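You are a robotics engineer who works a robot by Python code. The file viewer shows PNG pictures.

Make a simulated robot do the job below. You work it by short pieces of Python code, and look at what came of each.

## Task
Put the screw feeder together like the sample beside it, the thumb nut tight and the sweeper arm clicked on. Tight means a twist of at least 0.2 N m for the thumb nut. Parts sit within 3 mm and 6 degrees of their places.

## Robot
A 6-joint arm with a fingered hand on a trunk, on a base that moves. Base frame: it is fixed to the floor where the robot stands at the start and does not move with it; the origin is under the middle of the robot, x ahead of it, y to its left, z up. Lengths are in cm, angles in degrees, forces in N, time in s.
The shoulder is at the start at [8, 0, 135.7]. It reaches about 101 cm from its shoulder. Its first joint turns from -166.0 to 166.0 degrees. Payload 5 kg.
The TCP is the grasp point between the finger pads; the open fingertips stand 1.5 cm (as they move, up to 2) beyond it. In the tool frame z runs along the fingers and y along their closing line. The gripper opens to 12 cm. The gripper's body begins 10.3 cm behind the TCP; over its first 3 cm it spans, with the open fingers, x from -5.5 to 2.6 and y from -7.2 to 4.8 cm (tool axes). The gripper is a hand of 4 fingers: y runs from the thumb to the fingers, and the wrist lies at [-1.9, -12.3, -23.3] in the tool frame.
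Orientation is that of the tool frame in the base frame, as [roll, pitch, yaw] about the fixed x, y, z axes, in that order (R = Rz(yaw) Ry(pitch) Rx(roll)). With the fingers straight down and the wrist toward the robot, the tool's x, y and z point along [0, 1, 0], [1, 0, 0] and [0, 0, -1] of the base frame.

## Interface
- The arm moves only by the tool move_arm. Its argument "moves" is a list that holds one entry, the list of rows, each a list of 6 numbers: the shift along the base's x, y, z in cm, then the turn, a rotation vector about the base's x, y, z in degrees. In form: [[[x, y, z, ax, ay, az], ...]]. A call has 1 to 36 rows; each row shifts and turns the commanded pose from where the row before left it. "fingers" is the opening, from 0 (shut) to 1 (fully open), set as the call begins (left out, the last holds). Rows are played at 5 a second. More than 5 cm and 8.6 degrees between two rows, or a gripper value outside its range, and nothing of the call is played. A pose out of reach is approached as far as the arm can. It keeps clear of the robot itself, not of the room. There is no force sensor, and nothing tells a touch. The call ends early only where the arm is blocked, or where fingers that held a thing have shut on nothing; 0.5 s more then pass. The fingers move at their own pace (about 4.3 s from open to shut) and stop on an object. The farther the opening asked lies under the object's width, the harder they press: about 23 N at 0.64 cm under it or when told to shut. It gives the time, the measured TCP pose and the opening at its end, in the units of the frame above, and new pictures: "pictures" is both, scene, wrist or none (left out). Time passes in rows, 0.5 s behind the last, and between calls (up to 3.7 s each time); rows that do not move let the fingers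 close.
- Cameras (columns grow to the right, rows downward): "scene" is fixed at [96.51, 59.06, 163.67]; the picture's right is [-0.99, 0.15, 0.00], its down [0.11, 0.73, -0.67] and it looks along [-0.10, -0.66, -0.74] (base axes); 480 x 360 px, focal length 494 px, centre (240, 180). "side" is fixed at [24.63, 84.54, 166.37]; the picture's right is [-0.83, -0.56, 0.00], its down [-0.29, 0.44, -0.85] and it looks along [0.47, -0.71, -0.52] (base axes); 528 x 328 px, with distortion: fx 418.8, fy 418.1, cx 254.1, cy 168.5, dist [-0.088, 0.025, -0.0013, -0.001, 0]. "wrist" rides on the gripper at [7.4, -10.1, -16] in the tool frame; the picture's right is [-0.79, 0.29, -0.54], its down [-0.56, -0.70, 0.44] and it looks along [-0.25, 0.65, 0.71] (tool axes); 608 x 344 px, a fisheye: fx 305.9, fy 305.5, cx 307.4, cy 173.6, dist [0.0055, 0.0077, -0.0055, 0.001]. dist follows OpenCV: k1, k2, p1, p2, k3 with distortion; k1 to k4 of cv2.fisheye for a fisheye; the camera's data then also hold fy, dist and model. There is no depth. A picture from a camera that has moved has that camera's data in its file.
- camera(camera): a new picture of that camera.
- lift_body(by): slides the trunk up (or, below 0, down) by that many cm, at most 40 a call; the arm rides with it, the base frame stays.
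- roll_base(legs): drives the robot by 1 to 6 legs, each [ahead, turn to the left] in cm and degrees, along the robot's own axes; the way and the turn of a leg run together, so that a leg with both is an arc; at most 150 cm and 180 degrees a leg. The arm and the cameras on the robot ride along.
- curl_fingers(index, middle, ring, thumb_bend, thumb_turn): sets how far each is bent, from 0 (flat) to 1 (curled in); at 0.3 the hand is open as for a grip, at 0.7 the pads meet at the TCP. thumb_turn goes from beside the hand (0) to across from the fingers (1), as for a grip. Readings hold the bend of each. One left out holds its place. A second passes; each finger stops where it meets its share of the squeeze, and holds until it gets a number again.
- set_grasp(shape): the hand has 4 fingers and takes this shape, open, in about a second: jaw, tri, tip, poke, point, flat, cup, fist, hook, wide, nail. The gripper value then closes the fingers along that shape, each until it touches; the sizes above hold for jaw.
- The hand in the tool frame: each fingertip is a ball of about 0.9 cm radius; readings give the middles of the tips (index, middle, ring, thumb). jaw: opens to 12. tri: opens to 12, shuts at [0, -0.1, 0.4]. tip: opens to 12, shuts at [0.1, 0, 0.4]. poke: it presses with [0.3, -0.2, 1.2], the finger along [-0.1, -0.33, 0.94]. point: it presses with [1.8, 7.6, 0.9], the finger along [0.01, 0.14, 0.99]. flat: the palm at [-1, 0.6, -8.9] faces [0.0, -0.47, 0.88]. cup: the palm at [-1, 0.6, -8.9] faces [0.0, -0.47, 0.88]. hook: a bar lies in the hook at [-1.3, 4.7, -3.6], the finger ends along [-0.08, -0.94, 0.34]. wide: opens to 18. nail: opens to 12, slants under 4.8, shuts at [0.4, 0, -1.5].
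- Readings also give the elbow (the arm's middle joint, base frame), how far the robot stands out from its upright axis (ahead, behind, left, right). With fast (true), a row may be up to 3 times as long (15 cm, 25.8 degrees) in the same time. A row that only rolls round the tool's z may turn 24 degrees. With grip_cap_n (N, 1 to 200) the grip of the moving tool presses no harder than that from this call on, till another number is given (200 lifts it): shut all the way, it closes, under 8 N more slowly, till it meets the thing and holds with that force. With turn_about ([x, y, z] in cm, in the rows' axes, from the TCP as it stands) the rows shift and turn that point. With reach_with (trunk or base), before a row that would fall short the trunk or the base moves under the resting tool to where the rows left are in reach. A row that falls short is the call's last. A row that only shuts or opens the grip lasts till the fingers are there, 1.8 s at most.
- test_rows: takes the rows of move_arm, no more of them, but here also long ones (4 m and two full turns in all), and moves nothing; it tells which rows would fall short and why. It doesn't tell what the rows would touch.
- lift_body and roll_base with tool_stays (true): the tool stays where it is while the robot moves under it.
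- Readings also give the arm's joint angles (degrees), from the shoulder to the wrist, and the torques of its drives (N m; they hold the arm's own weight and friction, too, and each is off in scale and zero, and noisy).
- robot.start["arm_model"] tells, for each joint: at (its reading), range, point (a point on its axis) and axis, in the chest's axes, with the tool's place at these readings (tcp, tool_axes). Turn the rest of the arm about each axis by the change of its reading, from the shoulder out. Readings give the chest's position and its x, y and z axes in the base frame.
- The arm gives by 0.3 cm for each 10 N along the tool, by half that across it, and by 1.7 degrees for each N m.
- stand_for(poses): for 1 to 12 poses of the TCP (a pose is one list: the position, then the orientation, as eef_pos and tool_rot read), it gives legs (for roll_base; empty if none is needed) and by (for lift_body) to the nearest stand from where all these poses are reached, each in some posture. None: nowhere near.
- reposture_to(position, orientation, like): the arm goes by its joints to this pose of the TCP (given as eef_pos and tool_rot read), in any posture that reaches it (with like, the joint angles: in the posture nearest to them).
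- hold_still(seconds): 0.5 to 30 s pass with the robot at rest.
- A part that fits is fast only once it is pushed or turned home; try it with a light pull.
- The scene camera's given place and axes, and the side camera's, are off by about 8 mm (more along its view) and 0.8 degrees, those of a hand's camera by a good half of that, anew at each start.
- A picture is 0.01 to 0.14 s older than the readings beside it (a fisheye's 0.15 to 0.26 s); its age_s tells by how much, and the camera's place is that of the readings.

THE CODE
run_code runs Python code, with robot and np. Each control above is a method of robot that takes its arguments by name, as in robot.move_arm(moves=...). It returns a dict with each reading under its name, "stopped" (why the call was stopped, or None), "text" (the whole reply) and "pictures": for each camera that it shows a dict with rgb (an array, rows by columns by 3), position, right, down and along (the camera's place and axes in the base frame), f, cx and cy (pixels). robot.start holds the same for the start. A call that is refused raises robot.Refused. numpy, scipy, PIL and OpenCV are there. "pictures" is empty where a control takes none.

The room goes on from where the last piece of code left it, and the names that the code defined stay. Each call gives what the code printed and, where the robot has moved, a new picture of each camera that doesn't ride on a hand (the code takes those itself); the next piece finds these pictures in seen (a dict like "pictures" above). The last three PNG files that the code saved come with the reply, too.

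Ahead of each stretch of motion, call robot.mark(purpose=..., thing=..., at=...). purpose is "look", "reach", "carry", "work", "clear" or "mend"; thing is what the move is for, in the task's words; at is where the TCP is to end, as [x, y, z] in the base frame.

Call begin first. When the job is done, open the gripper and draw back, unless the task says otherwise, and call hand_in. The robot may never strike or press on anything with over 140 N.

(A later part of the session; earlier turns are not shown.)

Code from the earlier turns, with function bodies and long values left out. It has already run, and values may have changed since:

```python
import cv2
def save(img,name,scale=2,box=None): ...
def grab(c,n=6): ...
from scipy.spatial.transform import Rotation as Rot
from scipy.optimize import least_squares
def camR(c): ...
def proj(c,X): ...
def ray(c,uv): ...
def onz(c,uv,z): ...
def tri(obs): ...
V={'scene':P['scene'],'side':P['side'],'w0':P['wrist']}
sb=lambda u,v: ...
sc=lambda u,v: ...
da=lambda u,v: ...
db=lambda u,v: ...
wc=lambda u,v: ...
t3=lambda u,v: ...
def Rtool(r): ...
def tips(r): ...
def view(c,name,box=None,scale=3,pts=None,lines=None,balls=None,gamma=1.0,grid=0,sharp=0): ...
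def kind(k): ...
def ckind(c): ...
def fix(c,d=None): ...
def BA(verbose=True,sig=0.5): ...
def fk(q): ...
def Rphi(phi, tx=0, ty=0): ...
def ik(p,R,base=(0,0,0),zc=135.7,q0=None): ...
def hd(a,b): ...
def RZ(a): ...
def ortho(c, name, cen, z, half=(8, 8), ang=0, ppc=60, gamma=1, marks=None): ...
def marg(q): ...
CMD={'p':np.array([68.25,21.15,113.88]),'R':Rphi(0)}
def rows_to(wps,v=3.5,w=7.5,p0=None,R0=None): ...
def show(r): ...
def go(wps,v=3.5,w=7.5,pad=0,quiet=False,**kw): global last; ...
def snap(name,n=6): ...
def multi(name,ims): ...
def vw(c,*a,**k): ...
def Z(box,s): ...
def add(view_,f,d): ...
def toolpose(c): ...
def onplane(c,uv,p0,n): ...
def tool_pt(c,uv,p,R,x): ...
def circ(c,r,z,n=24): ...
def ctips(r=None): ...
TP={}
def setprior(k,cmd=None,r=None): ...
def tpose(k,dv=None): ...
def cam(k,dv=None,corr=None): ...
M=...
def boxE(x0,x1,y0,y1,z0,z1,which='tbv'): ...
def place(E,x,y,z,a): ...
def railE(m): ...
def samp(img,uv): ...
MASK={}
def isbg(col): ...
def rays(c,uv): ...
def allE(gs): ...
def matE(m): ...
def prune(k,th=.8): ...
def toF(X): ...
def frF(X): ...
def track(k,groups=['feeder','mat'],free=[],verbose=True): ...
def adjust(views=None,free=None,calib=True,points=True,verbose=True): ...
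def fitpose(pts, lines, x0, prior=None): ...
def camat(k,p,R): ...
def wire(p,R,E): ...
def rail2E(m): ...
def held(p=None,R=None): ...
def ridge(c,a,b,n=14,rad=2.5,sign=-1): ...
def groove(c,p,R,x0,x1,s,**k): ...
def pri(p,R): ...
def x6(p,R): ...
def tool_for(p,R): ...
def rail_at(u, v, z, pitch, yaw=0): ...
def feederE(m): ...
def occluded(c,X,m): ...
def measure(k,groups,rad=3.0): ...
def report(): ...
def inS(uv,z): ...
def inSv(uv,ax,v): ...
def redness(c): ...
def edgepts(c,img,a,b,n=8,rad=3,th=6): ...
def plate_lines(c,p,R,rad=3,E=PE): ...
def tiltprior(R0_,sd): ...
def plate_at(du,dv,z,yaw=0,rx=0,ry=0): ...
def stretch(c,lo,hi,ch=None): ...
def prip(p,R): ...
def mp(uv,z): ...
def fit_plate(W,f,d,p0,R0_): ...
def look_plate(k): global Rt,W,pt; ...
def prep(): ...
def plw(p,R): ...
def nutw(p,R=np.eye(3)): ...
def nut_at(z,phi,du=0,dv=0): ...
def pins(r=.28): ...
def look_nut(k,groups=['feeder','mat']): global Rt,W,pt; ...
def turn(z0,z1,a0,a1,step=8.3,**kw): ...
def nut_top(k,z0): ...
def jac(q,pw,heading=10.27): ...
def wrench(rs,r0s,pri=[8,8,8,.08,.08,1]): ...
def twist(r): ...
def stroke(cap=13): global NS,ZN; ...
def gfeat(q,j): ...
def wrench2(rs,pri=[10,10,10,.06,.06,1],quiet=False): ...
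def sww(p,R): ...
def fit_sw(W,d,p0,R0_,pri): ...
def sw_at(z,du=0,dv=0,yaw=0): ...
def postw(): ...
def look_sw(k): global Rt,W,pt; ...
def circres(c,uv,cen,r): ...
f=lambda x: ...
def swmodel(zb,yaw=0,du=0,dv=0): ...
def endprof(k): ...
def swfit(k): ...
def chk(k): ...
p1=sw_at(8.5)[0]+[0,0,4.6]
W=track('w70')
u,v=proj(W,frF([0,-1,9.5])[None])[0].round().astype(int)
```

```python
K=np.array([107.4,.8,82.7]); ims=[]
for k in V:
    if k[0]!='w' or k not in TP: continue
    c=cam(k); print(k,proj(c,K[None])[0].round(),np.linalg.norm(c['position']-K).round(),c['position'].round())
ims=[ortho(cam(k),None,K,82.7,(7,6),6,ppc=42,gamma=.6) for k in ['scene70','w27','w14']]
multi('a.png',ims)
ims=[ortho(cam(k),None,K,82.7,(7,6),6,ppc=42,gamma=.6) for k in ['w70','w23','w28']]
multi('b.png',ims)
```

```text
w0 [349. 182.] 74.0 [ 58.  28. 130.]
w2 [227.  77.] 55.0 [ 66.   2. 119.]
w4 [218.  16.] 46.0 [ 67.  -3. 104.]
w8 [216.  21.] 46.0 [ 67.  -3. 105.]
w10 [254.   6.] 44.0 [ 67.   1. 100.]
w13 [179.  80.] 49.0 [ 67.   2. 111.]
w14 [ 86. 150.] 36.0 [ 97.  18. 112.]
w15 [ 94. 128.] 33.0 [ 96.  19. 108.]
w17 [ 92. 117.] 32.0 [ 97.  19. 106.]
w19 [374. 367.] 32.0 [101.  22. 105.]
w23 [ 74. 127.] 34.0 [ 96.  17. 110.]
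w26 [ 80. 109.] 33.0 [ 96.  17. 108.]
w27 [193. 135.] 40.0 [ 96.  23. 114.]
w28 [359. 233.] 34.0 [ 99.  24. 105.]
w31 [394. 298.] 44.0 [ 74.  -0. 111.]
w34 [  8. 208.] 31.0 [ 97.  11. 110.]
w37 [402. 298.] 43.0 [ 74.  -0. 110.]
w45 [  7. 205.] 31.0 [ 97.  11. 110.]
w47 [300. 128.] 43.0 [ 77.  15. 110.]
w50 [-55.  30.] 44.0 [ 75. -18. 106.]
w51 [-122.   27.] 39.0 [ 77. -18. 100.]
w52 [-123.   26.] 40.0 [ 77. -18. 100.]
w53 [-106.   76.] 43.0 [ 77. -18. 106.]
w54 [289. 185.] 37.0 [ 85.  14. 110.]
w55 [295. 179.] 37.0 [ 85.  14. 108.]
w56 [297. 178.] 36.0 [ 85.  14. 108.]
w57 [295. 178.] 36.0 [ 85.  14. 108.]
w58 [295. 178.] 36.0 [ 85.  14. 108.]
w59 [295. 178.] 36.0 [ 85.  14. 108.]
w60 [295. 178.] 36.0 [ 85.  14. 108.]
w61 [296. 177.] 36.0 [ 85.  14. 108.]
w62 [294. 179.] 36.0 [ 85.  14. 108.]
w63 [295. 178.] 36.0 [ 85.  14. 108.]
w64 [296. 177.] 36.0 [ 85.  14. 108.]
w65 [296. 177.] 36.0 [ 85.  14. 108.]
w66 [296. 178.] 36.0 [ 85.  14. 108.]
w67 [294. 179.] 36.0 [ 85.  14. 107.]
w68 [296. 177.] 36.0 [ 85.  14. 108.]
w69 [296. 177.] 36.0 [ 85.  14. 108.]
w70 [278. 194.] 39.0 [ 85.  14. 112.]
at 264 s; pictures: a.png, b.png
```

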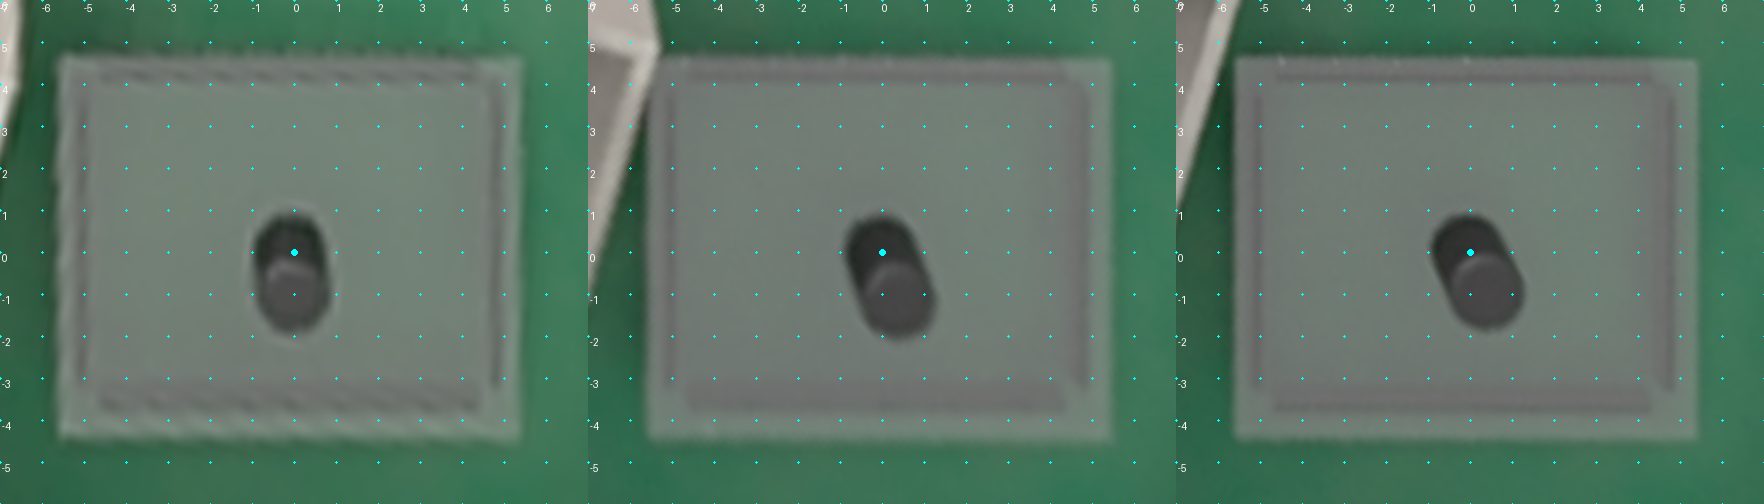

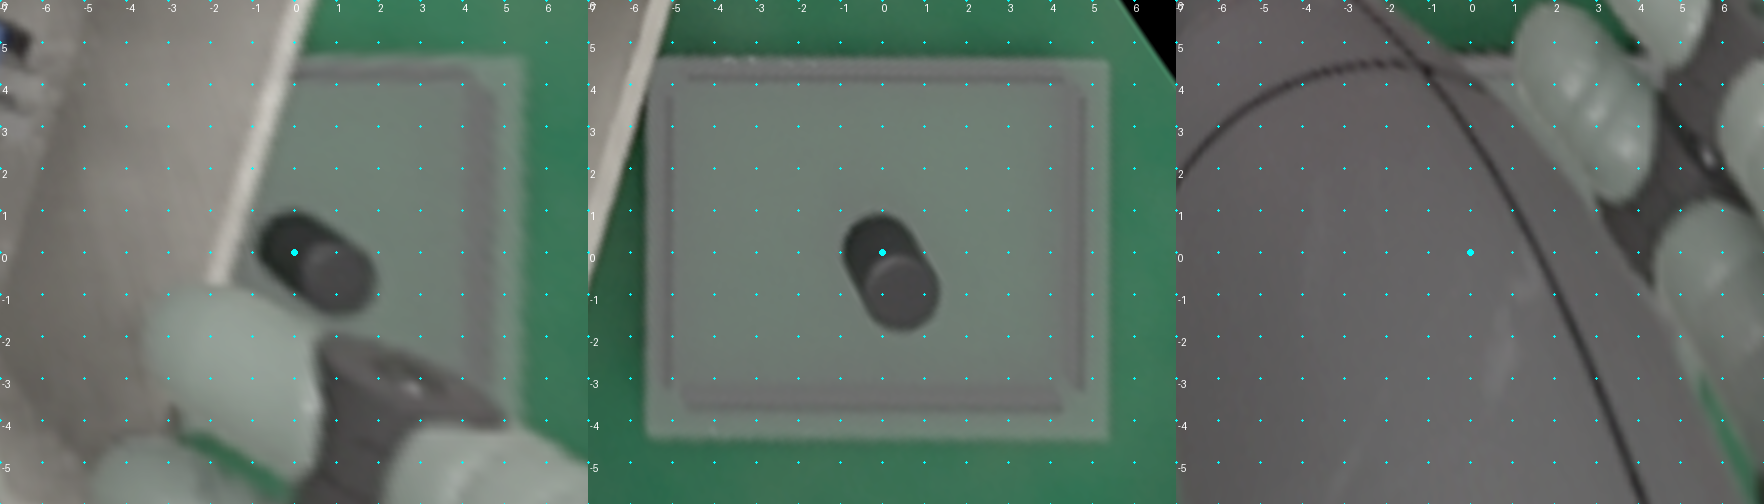

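```python
def o2uv(k,a,b): return proj(cam(k),(K+RZ(6)@[a,b,0])[None])[0]
KT,e=tri([(cam(k),o2uv(k,a,b)) for k,a,b in [('w70',1.07,-.57),('w23',.48,-.98),('w27',.38,-1.17),('scene70',0,-1.05),('w14',.4,-.96)]]); print(KT,e)
PH=-48; Rg=Rphi(PH,-2.4,0)
pg=np.r_[KT[:2],83.95]-Rg@[0,.16,.46]; print(pg)
wps=[(np.array([102.,2.6,96.3]),Rphi(-32,-2.4,0)),(np.array([105.8,1.4,94.3]),Rphi(-43,-2.4,0)),(pg+[0,0,6.5],Rg),(pg+[0,0,3.0],Rg,2.)]
rows,p,R=rows_to(wps+[(pg,Rg)],3.5,7.5)
print(robot.test_rows(moves=[rows])['text'])
R2=Rphi(PH+73.3,-2.4,0); p2=frF([0,0,12.8])
rows,p,R=rows_to(wps+[(pg,Rg),(pg+[0,0,12],Rg),(p2+[0,0,2.5],R2),(p2,R2)],4.5,8)
print(len(rows),robot.test_rows(moves=[rows])['text'])
```

```text
[107.24   1.    84.43] [ 0.92 -0.16 -0.17  0.25 -0.05  0.17  0.19 -0.12 -0.14  0.34]
[107.12   1.14  84.4 ]
every row is in reach
fingertips at the last pose, as now bent (base frame): [[109.3, 0.4, 84.0], [107.7, -1.1, 84.0], [104.0, -0.3, 90.9], [105.7, 2.7, 84.0]]
23 every row is in reach
fingertips at the last pose, as now bent (base frame): [[95.8, 8.4, 94.5], [96.7, 6.4, 94.5], [94.9, 3.1, 101.4], [92.6, 5.7, 94.5]]
at 264 s; pictures: scene, side
```

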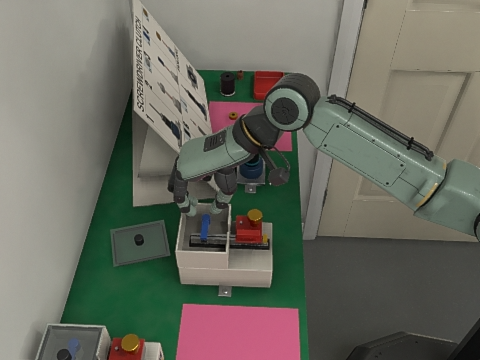

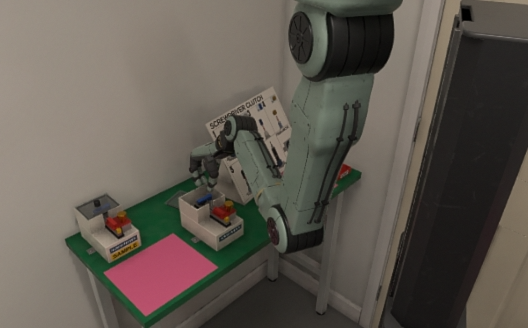

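```python
KT=np.array([107.28,.92,84.35]); pg=np.r_[KT[:2],83.95]-Rg@[0,.16,.46]
robot.mark(purpose='reach',thing='lid',at=list(map(float,pg)))
wps=[(np.array([102.,2.8,96.3]),Rphi(-32,-2.4,0)),(np.array([105.8,1.5,94.3]),Rphi(-43,-2.4,0)),(pg+[0,0,6.8],Rg),(pg+[0,0,2.5],Rg,2.2)]
r=go(wps,v=3.5,w=7.5,pad=2,fingers=0.28)
snap('w71',8); setprior('w71'); W=cam('w71')
def lidE(p,R): return wire(p,R,boxE(-5.47,5.47,-4.48,4.48,-.25,0,'t'))+[circ([0,0],.85,1.5)@R.T+p,circ([0,0],.85,0)@R.T+p]
pL=np.r_[KT[:2],82.85]
view(W,'a.png',None,2.8,gamma=.7,lines=lidE(pL,RZ(6))+allE(['feeder','mat']),grid=20)
print(MASK['w54'])
```

```text
t 266.5 stopped None cmd [107.16   1.05  86.9 ] err [-0.09 -0.09  0.13] rot err [-0.21  0.08  0.1 ] w 3.17
  q [32.5, 27.0, 0.0, 55.6, -21.9, -48.1, 35.4] tq [1.35, 17.88, 0.26, 7.46, -0.62, 1.15, -0.27] chest [38.06, 29.06, 152.67]
  tips [[1.1, 2.59, 0.55], [-1.07, 2.64, 0.48], [-3.36, -0.76, -6.52], [0.05, -2.65, 0.45]] bend [0.59, 0.59, 0.95, 0.59, 1.0]
w71 cam in cmd tool [  7.44  -9.94 -16.23] in read tool [  7.54  -9.91 -16.14]
[(243, 228), (258, 205), (330, 235), (290, 270)]
at 267 s; pictures: scene, side, a.png
```

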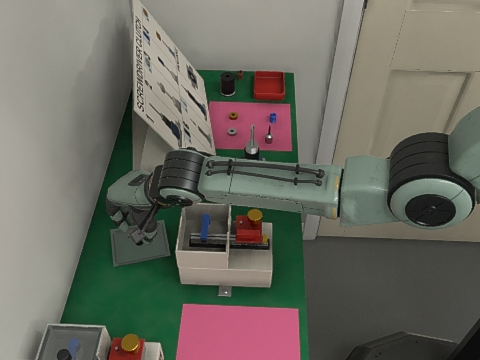

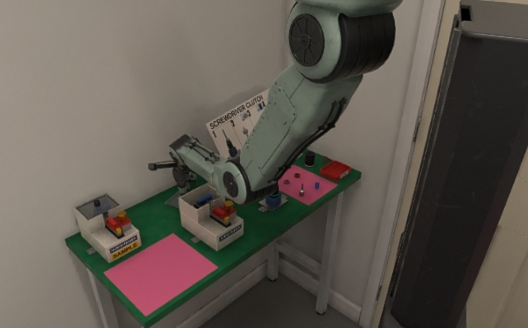

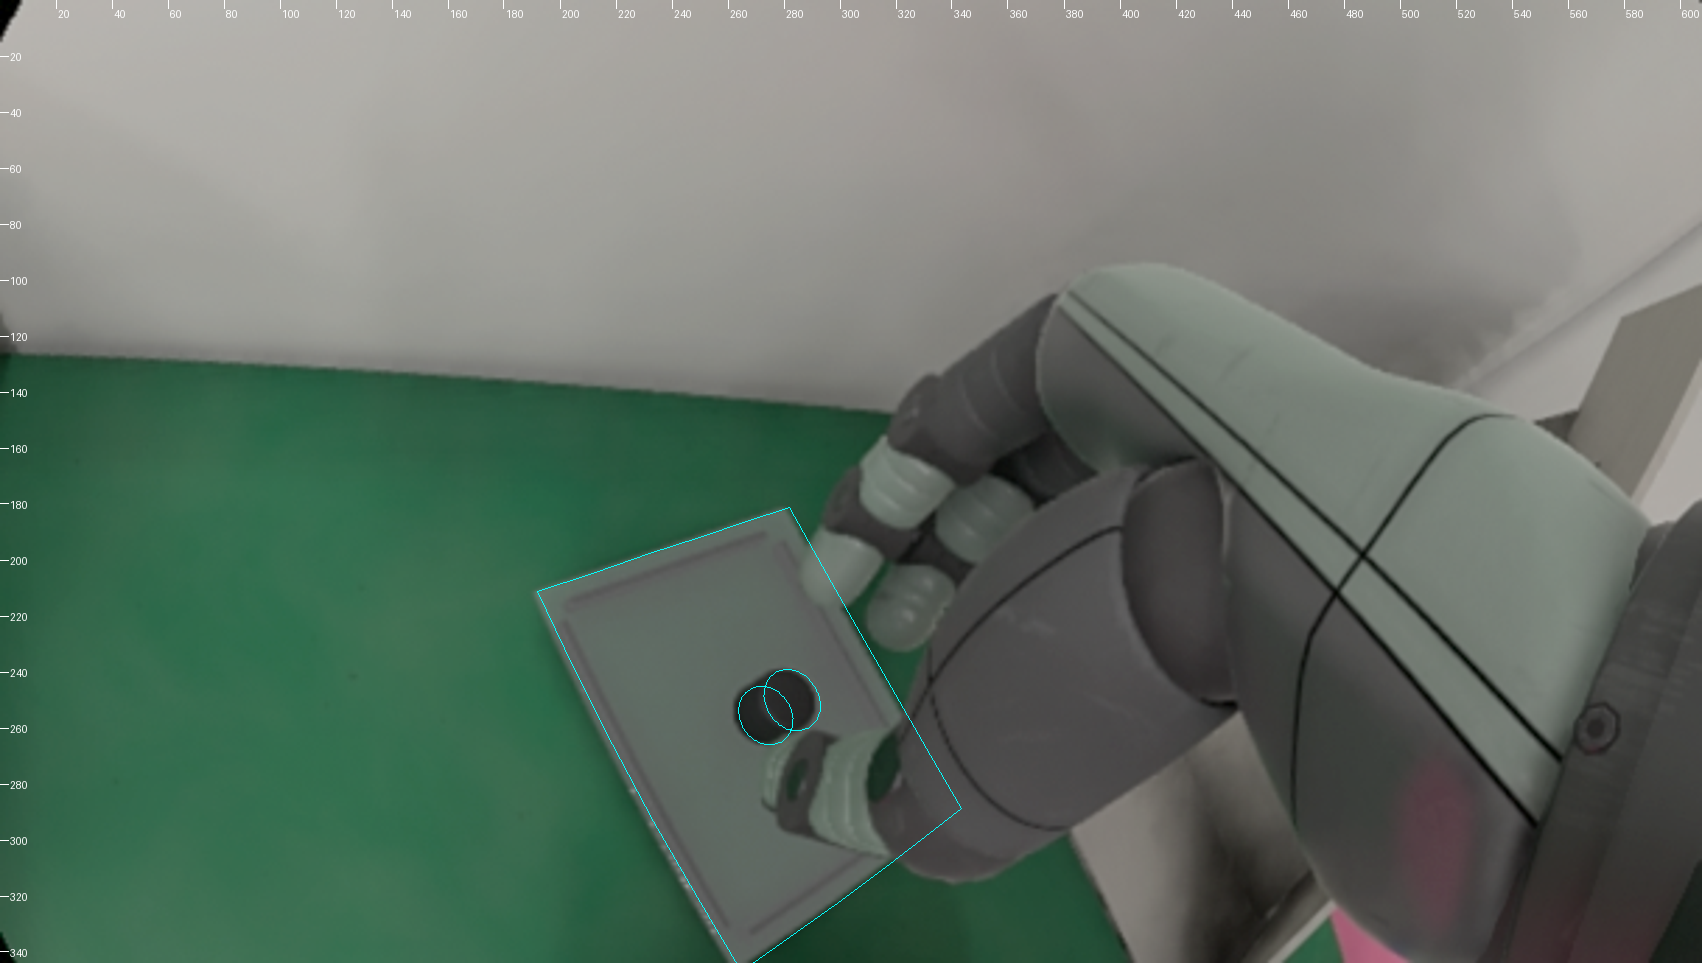

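```python
view(W,'a.png',(185,170,345,344),8,gamma=.55,lines=lidE(pL,RZ(6)),grid=10)
view(W,'b.png',(185,170,345,344),8,gamma=.55,grid=10)
print(tpose('w71')[0]-CMD['p'])
```

```text
[ 0.02 -0.07  0.11]
at 267 s; pictures: a.png, b.png
```

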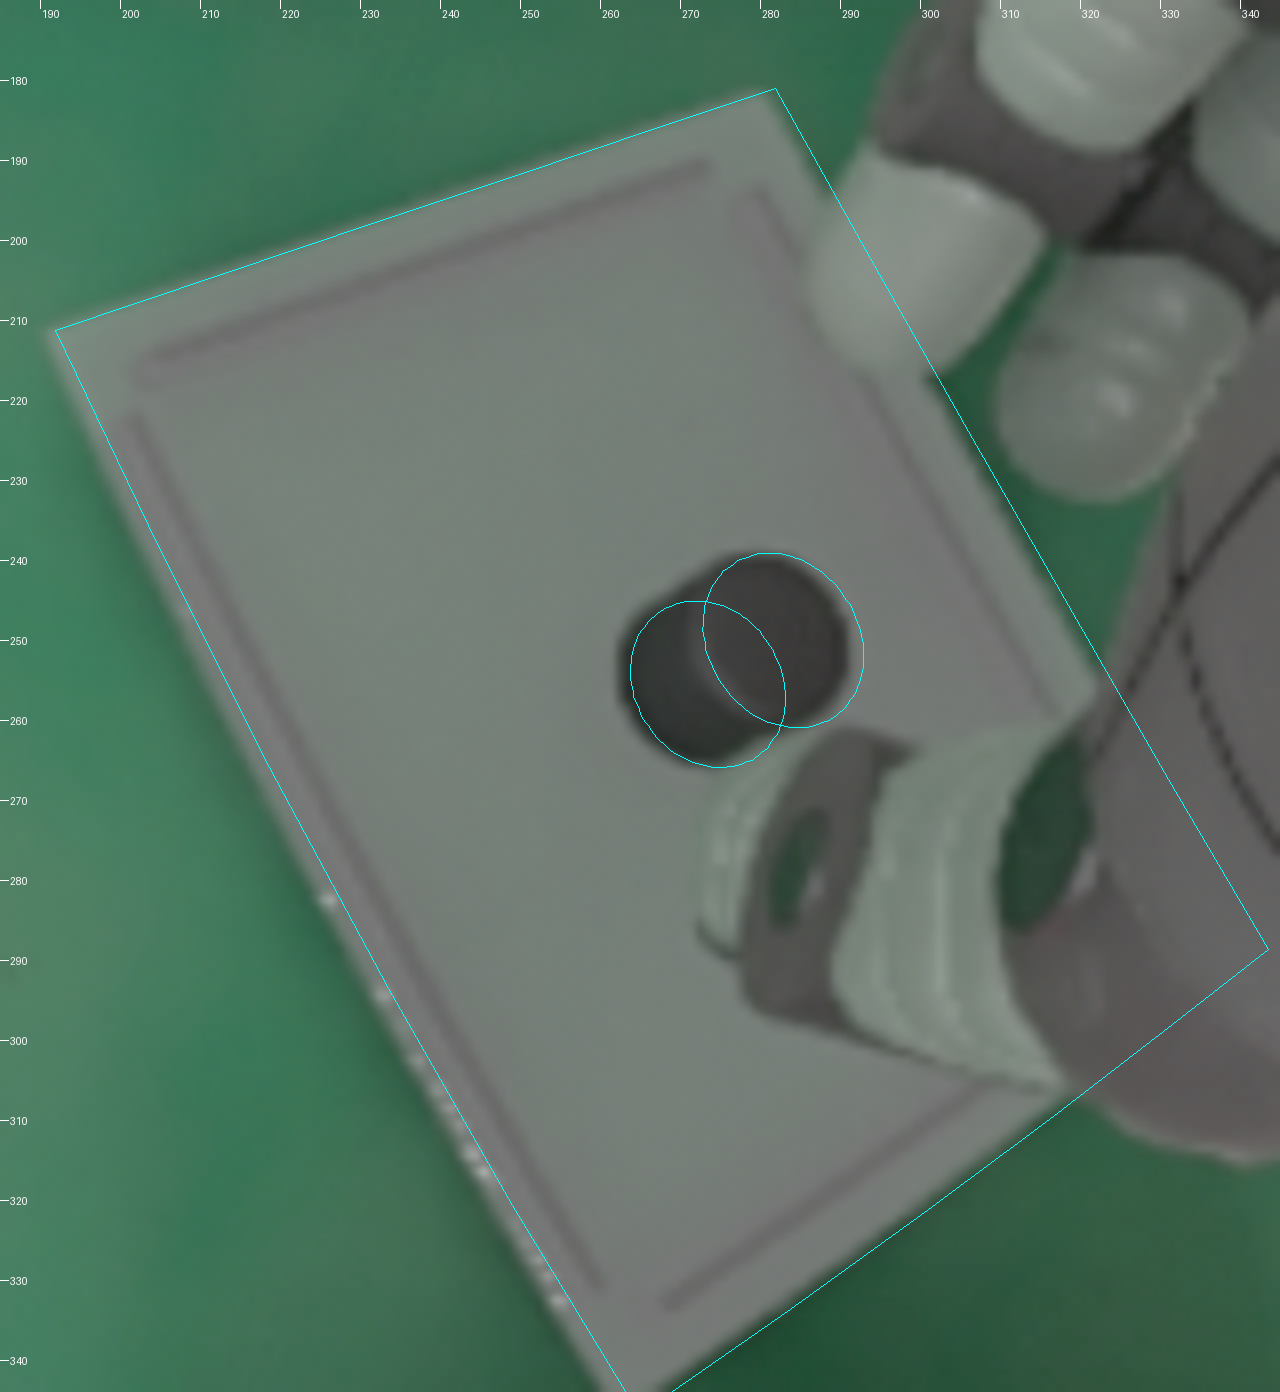

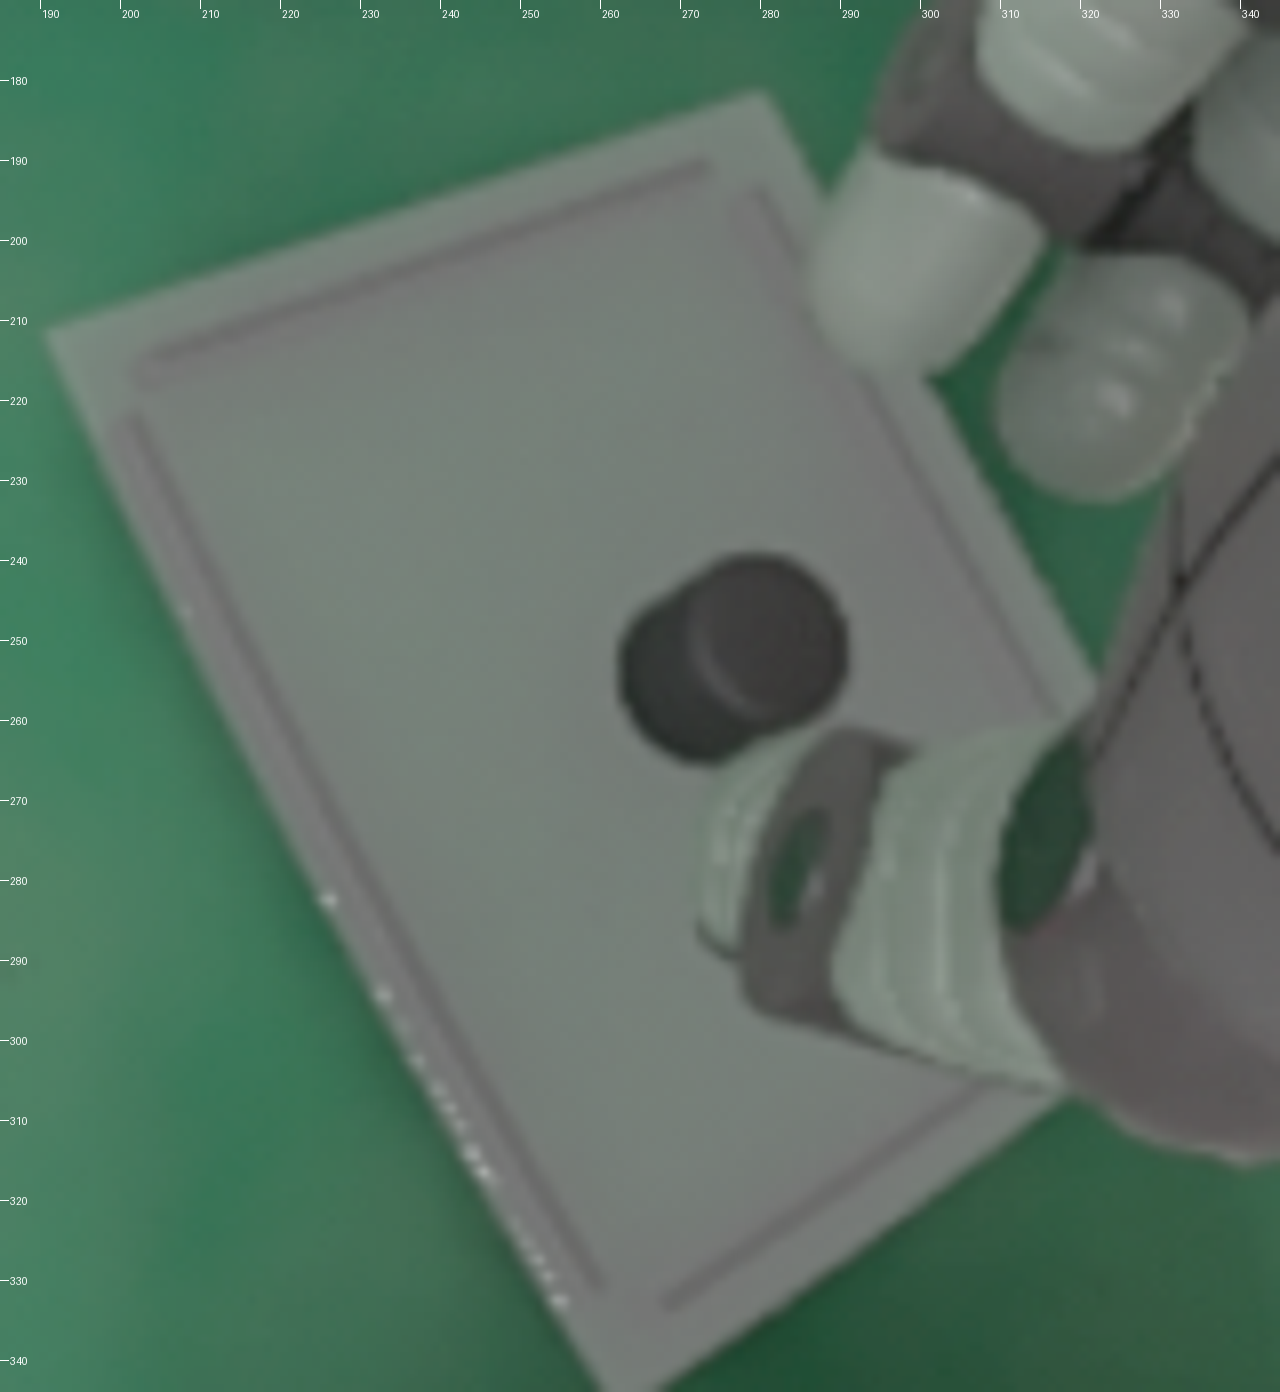

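```python
LA,LB,LT=5.47,4.48,.25
def knobsil(c,p,R,r=.85,h=1.47):
    Q=np.r_[circ([0,0],r,h,90),circ([0,0],r,0,90)]@R.T+p
    return cv2.convexHull(proj(c,Q).astype(np.float32))[:,0]
def knobpts(c,p,R,ok,rad=3):
    lum=c['rgb'].astype(float)@[.3,.59,.11]; Hh=knobsil(c,p,R); m=Hh.mean(0); out=[]
    for q in Hh[::2]:
        n=(q-m)/np.linalg.norm(q-m)
        if not ok(q): continue
        ts=np.arange(-rad-2,rad+2.01,.25); pr=samp(lum,(q+ts[:,None]*n)[None])[0]; g=np.gradient(pr); i=8+np.argmax(g[8:-8])
        if i in(8,len(ts)-9): continue
        w=np.clip(g[i-6:i+7],0,None)**2; out.append(q+n*(ts[i-6:i+7]@w/w.sum()))
    return out
def lidfit(c,p,R,edges,ok,tilt=(np.eye(3),.3),kp=True,img=None):
    img=c['rgb'].astype(float)@[.3,.59,.11] if img is None else img
    x=np.r_[p,Rot.from_matrix(R).as_euler('xyz',degrees=True)]
    for rad in (3,1.5):
        Ls=[(np.array(a,float),np.array(b,float),uv) for a,b in edges for uv in edgepts(c,img,p+R@np.array(a,float),p+R@np.array(b,float),14,rad,2)]
        Ks=knobpts(c,p,R,ok,rad) if kp else []
        def f(x):
            R=Rot.from_euler('xyz',x[3:],degrees=True).as_matrix(); res=[]
            for a,b,uv in Ls:
                n=np.cross(x[:3]+R@a-c['position'],x[:3]+R@b-c['position']); res.append(n@ray(c,uv)/np.linalg.norm(n)*c['f']/.3)
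            Hh=knobsil(c,x[:3],R).astype(float)
            for q in Ks: res.append(cv2.pointPolygonTest((Hh-q).astype(np.float32),(0.,0.),True)/.3)
            return res+list((tilt[0].T@R[:,2])[:2]*57.3/tilt[1])
        s=least_squares(lambda d:f(x+d-100),np.full(6,100.),diff_step=1e-4,loss='soft_l1'); x=x+s.x-100; p=x[:3]; R=Rot.from_euler('xyz',x[3:],degrees=True).as_matrix()
    print('lid',x,'n',len(Ls),len(Ks),'rms',np.sqrt(np.mean(s.fun**2))*.3,'sd',np.sqrt(np.diag(np.linalg.pinv(s.jac.T@s.jac))))
    return p,R
ED=[((LA,-4,0),(LA,4,0)),((5,LB,-LT),(-4.5,LB,-LT)),((-LA,3.8,0),(-LA,-1,0)),((5.2,-LB,0),(4.4,-LB,0)),((1.6,-LB,0),(-1.5,-LB,0))]
pl,Rl=lidfit(W,pL,RZ(6),ED,lambda q:q[1]<258 or q[0]<270)
for k in ['w14','w23','w27']:
    lidfit(cam(k),pL,RZ(6),[((LA,-4,0),(LA,4,0)),((5,LB,-LT),(-4.5,LB,-LT)),((-LA,2,-LT),(-LA,-4,-LT)),((5,-LB,0),(-5,-LB,0))],lambda q:True)
```

```text
lid [107.35   0.95  82.72   0.44  -0.     5.97] n 70 37 rms 0.19655237938666617 sd [0.   0.01 0.02 0.12 0.15 0.11]
lid [107.28   0.91  82.85   0.43   0.09   5.77] n 56 46 rms 0.1567043196423025 sd [0.01 0.02 0.04 0.19 0.19 0.15]
lid [107.27   0.89  82.83   0.39   0.13   5.75] n 56 46 rms 0.17104300467677627 sd [0.01 0.02 0.04 0.18 0.18 0.14]
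lid [107.29   0.91  82.87   0.53  -0.12   5.83] n 56 46 rms 0.14881621159351918 sd [0.02 0.03 0.05 0.19 0.19 0.17]
at 267 s; pictures: none, as the robot has not moved
```

```python
pg=np.array([107.33,1.01,83.84])-Rg@[0.02,.16,.46]
r=go([(pg+[0,0,.5],Rg),(pg,Rg)],v=1.0,pad=0)
r=go([(pg,Rg)],pad=2,fingers=0,grip_cap_n=10)
snap('w72',8); setprior('w72'); W=cam('w72')
view(W,'a.png',(170,140,380,344),6,gamma=.55,lines=lidE(pl,Rl),grid=10)
```

```text
t 267.6 stopped None cmd [107.2    1.13  84.29] err [ 0.22 -0.01  0.4 ] rot err [-0.07  0.07  0.1 ] w 3.21
  q [32.4, 28.7, 0.0, 48.3, -24.0, -43.1, 38.6] tq [1.44, 17.81, 0.18, 6.41, -0.4, 1.04, -0.18] chest [38.03, 29.07, 152.63]
  tips [[1.1, 2.59, 0.55], [-1.07, 2.64, 0.48], [-3.36, -0.76, -6.52], [0.05, -2.65, 0.45]] bend [0.59, 0.59, 0.95, 0.59, 1.0]
t 269.9 stopped None cmd [107.2    1.13  84.29] err [0.03 0.11 0.28] rot err [-0.07  0.07  0.1 ] w 0.52
  q [32.3, 28.6, 0.0, 48.4, -24.1, -43.1, 38.6] tq [2.31, 17.76, 0.77, 6.02, -0.62, 0.98, -0.27] chest [38.02, 29.1, 152.63]
  tips [[1.22, 1.18, 0.5], [-1.19, 1.37, 0.52], [-3.36, -0.68, -7.56], [0.0, -1.38, 0.42]] bend [0.68, 0.67, 1.0, 0.69, 1.0]
w72 cam in cmd tool [  7.37 -10.03 -16.11] in read tool [  7.26  -9.97 -15.84]
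at 270 s; pictures: scene, side, a.png
```

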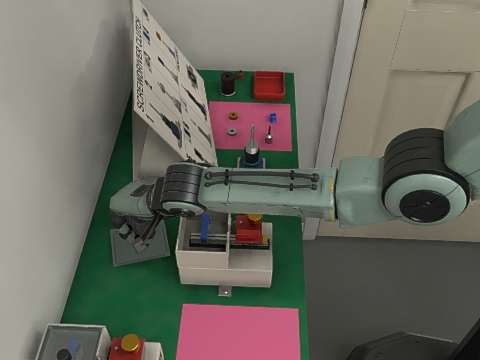

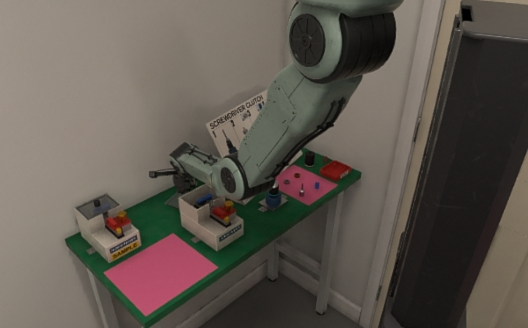

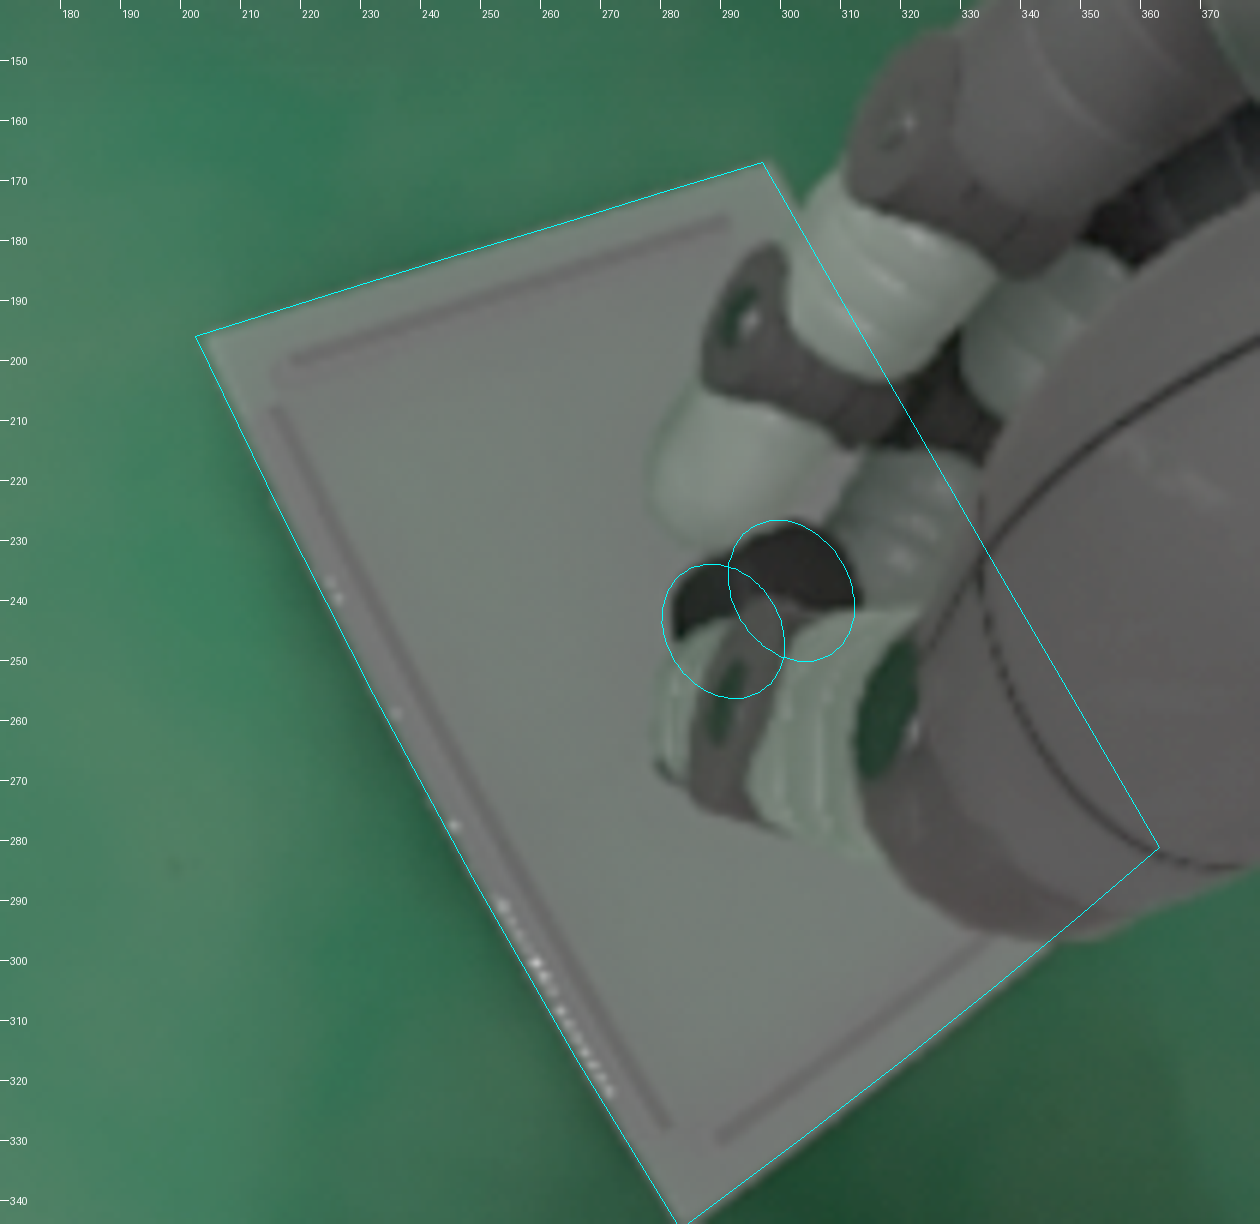

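```python
print('wall u', toF(onz(cam('w71'),(310,147),82.06)),toF(onz(cam('w71'),(100,131),82.06)),'knob',toF(pl))
ED2=[((LA,-4,0),(LA,4,0)),((5,LB,-LT),(-4.8,LB,-LT)),((-LA,3.8,0),(-LA,-1.2,0)),((5.3,-LB,0),(4.8,-LB,0))]
okk=lambda q:(q[1]<238 and q[0]>290) or (q[0]<290 and q[1]<244)
pl,Rl=lidfit(W,pl,Rl,ED2,okk)
pt,Rt=tpose('w72'); HELD=(Rt.T@(pl-pt),Rt.T@Rl); print(HELD)
def lid_at(z,du=0,dv=0,yaw=0): return tool_for(frF([du,dv,z]),RZ(M['fa']+90+yaw))
robot.mark(purpose='carry',thing='lid',at=list(map(float,lid_at(11.22)[0])))
r=go([(pg+[0,0,1.6],Rg,.8),(pg+[0,0,4.5],RZ(8)@Rg,1.5)],pad=2)
snap('w73',8); setprior('w73'); W=cam('w73'); pt,Rt=tpose('w73')
pl,Rl=lidfit(W,*held(pt,Rt),ED2,okk,tilt=(np.eye(3),3))
print(Rt.T@(pl-pt))
view(W,'a.png',(170,140,380,344),6,gamma=.55,lines=lidE(*held(pt,Rt)),grid=10)
```

```text
wall u [ 24.81 -11.28  -0.01] [24.78  9.59 -0.01] knob [13.75 -3.1   0.65]
lid [107.33   0.82  82.76   0.4    0.09   6.  ] n 56 23 rms 0.3318095104875876 sd [0.01 0.01 0.01 0.17 0.2  0.11]
(array([-0.11,  0.24,  1.67]), array([[ 0.81,  0.59, -0.  ],
       [ 0.59, -0.81,  0.05],
       [ 0.03, -0.04, -1.  ]]))
t 271.4 stopped None cmd [107.2    1.13  88.79] err [0.06 0.   0.06] rot err [-0.  -0.   0.1] w 0.6
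  q [34.3, 25.5, 0.0, 61.0, -13.3, -49.0, 21.4] tq [1.18, 18.84, 0.64, 7.62, -0.36, 1.42, -0.16] chest [38.13, 29.01, 152.5]
  tips [[1.07, 1.3, 0.48], [-1.19, 1.37, 0.52], [-3.32, -0.47, -7.63], [0.0, -1.38, 0.42]] bend [0.68, 0.66, 1.0, 0.69, 1.0]
w73 cam in cmd tool [  7.36  -9.97 -15.95] in read tool [  7.34 -10.   -15.89]
lid [107.44   0.79  87.11   1.54  -1.81  12.57] n 55 22 rms 0.3699670215422256 sd [0.01 0.01 0.01 0.19 0.25 0.12]
[-0.11  0.28  1.7 ]
at 271 s; pictures: scene, side, a.png
```

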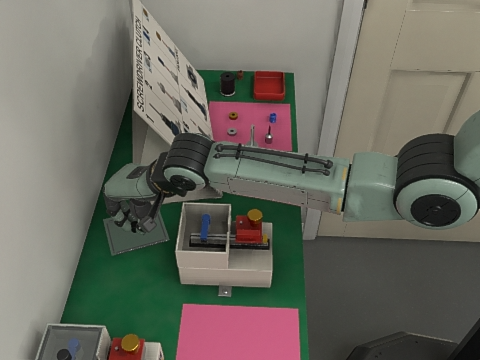

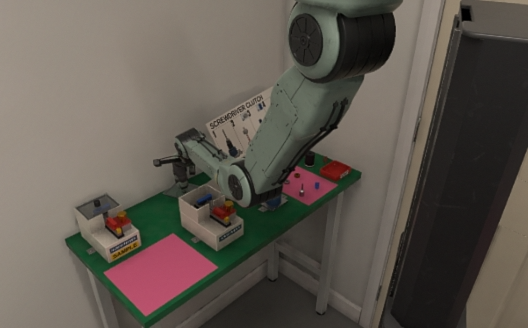

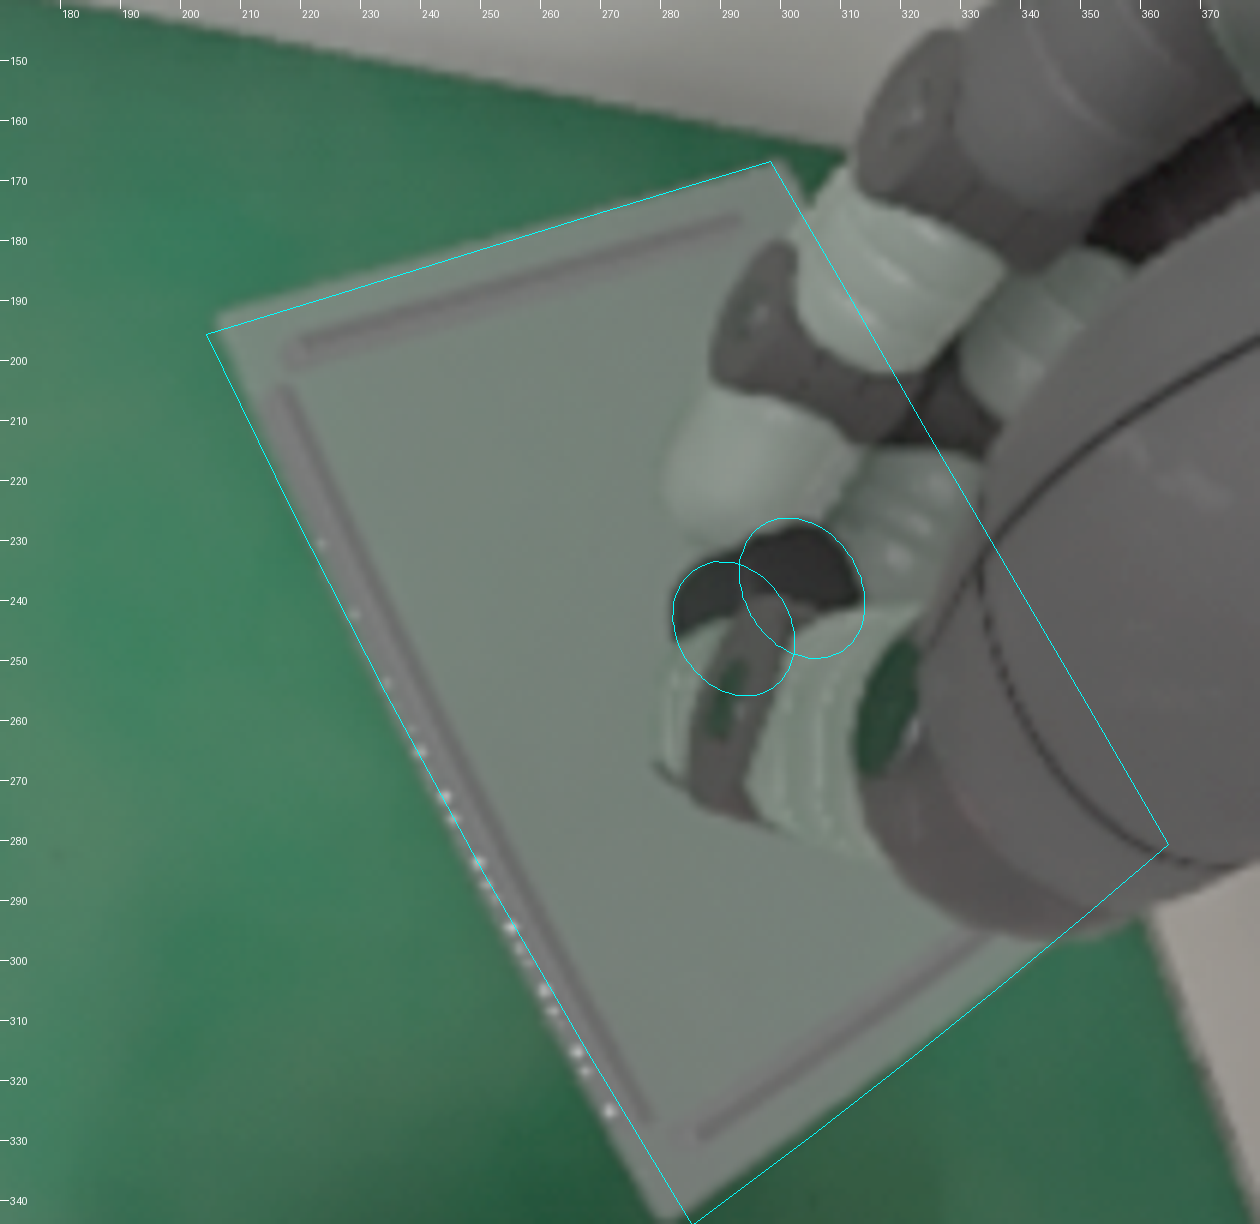

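```python
HELD=(Rt.T@(pl-pt),Rt.T@Rl)
pe,Re=lid_at(12.9); R0=CMD['R']; rv=Rot.from_matrix(Re@R0.T).as_rotvec(); Ri=lambda s:Rot.from_rotvec(rv*s).as_matrix()@R0
print(pe,np.degrees(rv))
wps=[(np.array([107.1,1.8,94.6]),Ri(.28)),(np.array([106.,2.5,97.3]),Ri(.42)),(np.array([103.,3.7,98.3]),Ri(.6)),(pe+[2.,-.7,1.3],Ri(.92)),(pe,Re,1.4)]
r=go(wps,v=3.0,w=6.5,pad=2)
snap('w74',8); setprior('w74'); W=cam('w74'); pt,Rt=tpose('w74')
V['scene74']=grab('scene',12); V['side74']=grab('side',12)
view(W,'a.png',(60,80,420,344),4.5,gamma=.7,lines=lidE(*held(pt,Rt))+allE(['feeder','mat']),grid=10)
view(W,'b.png',None,2.8,gamma=.7,grid=20)
```

```text
[94.02  6.55 96.65] [-2.51  0.15 66.72]
t 274.4 stopped None cmd [94.02  6.55 96.65] err [-0.01  0.01  0.1 ] rot err [-0.04  0.24 -0.04] w 0.5
  q [50.2, 14.9, 0.0, 90.5, 34.7, -86.2, -63.8] tq [1.14, 14.28, 0.48, 7.52, 1.51, 0.49, -0.16] chest [38.1, 28.98, 152.5]
  tips [[1.1, 1.24, 0.56], [-1.1, 1.43, 0.54], [-3.28, -0.49, -7.8], [0.0, -1.38, 0.42]] bend [0.68, 0.66, 1.0, 0.69, 1.0]
w74 cam in cmd tool [  7.23 -10.05 -16.07] in read tool [  7.23 -10.12 -15.92]
at 274 s; pictures: scene, side, a.png, b.png
```

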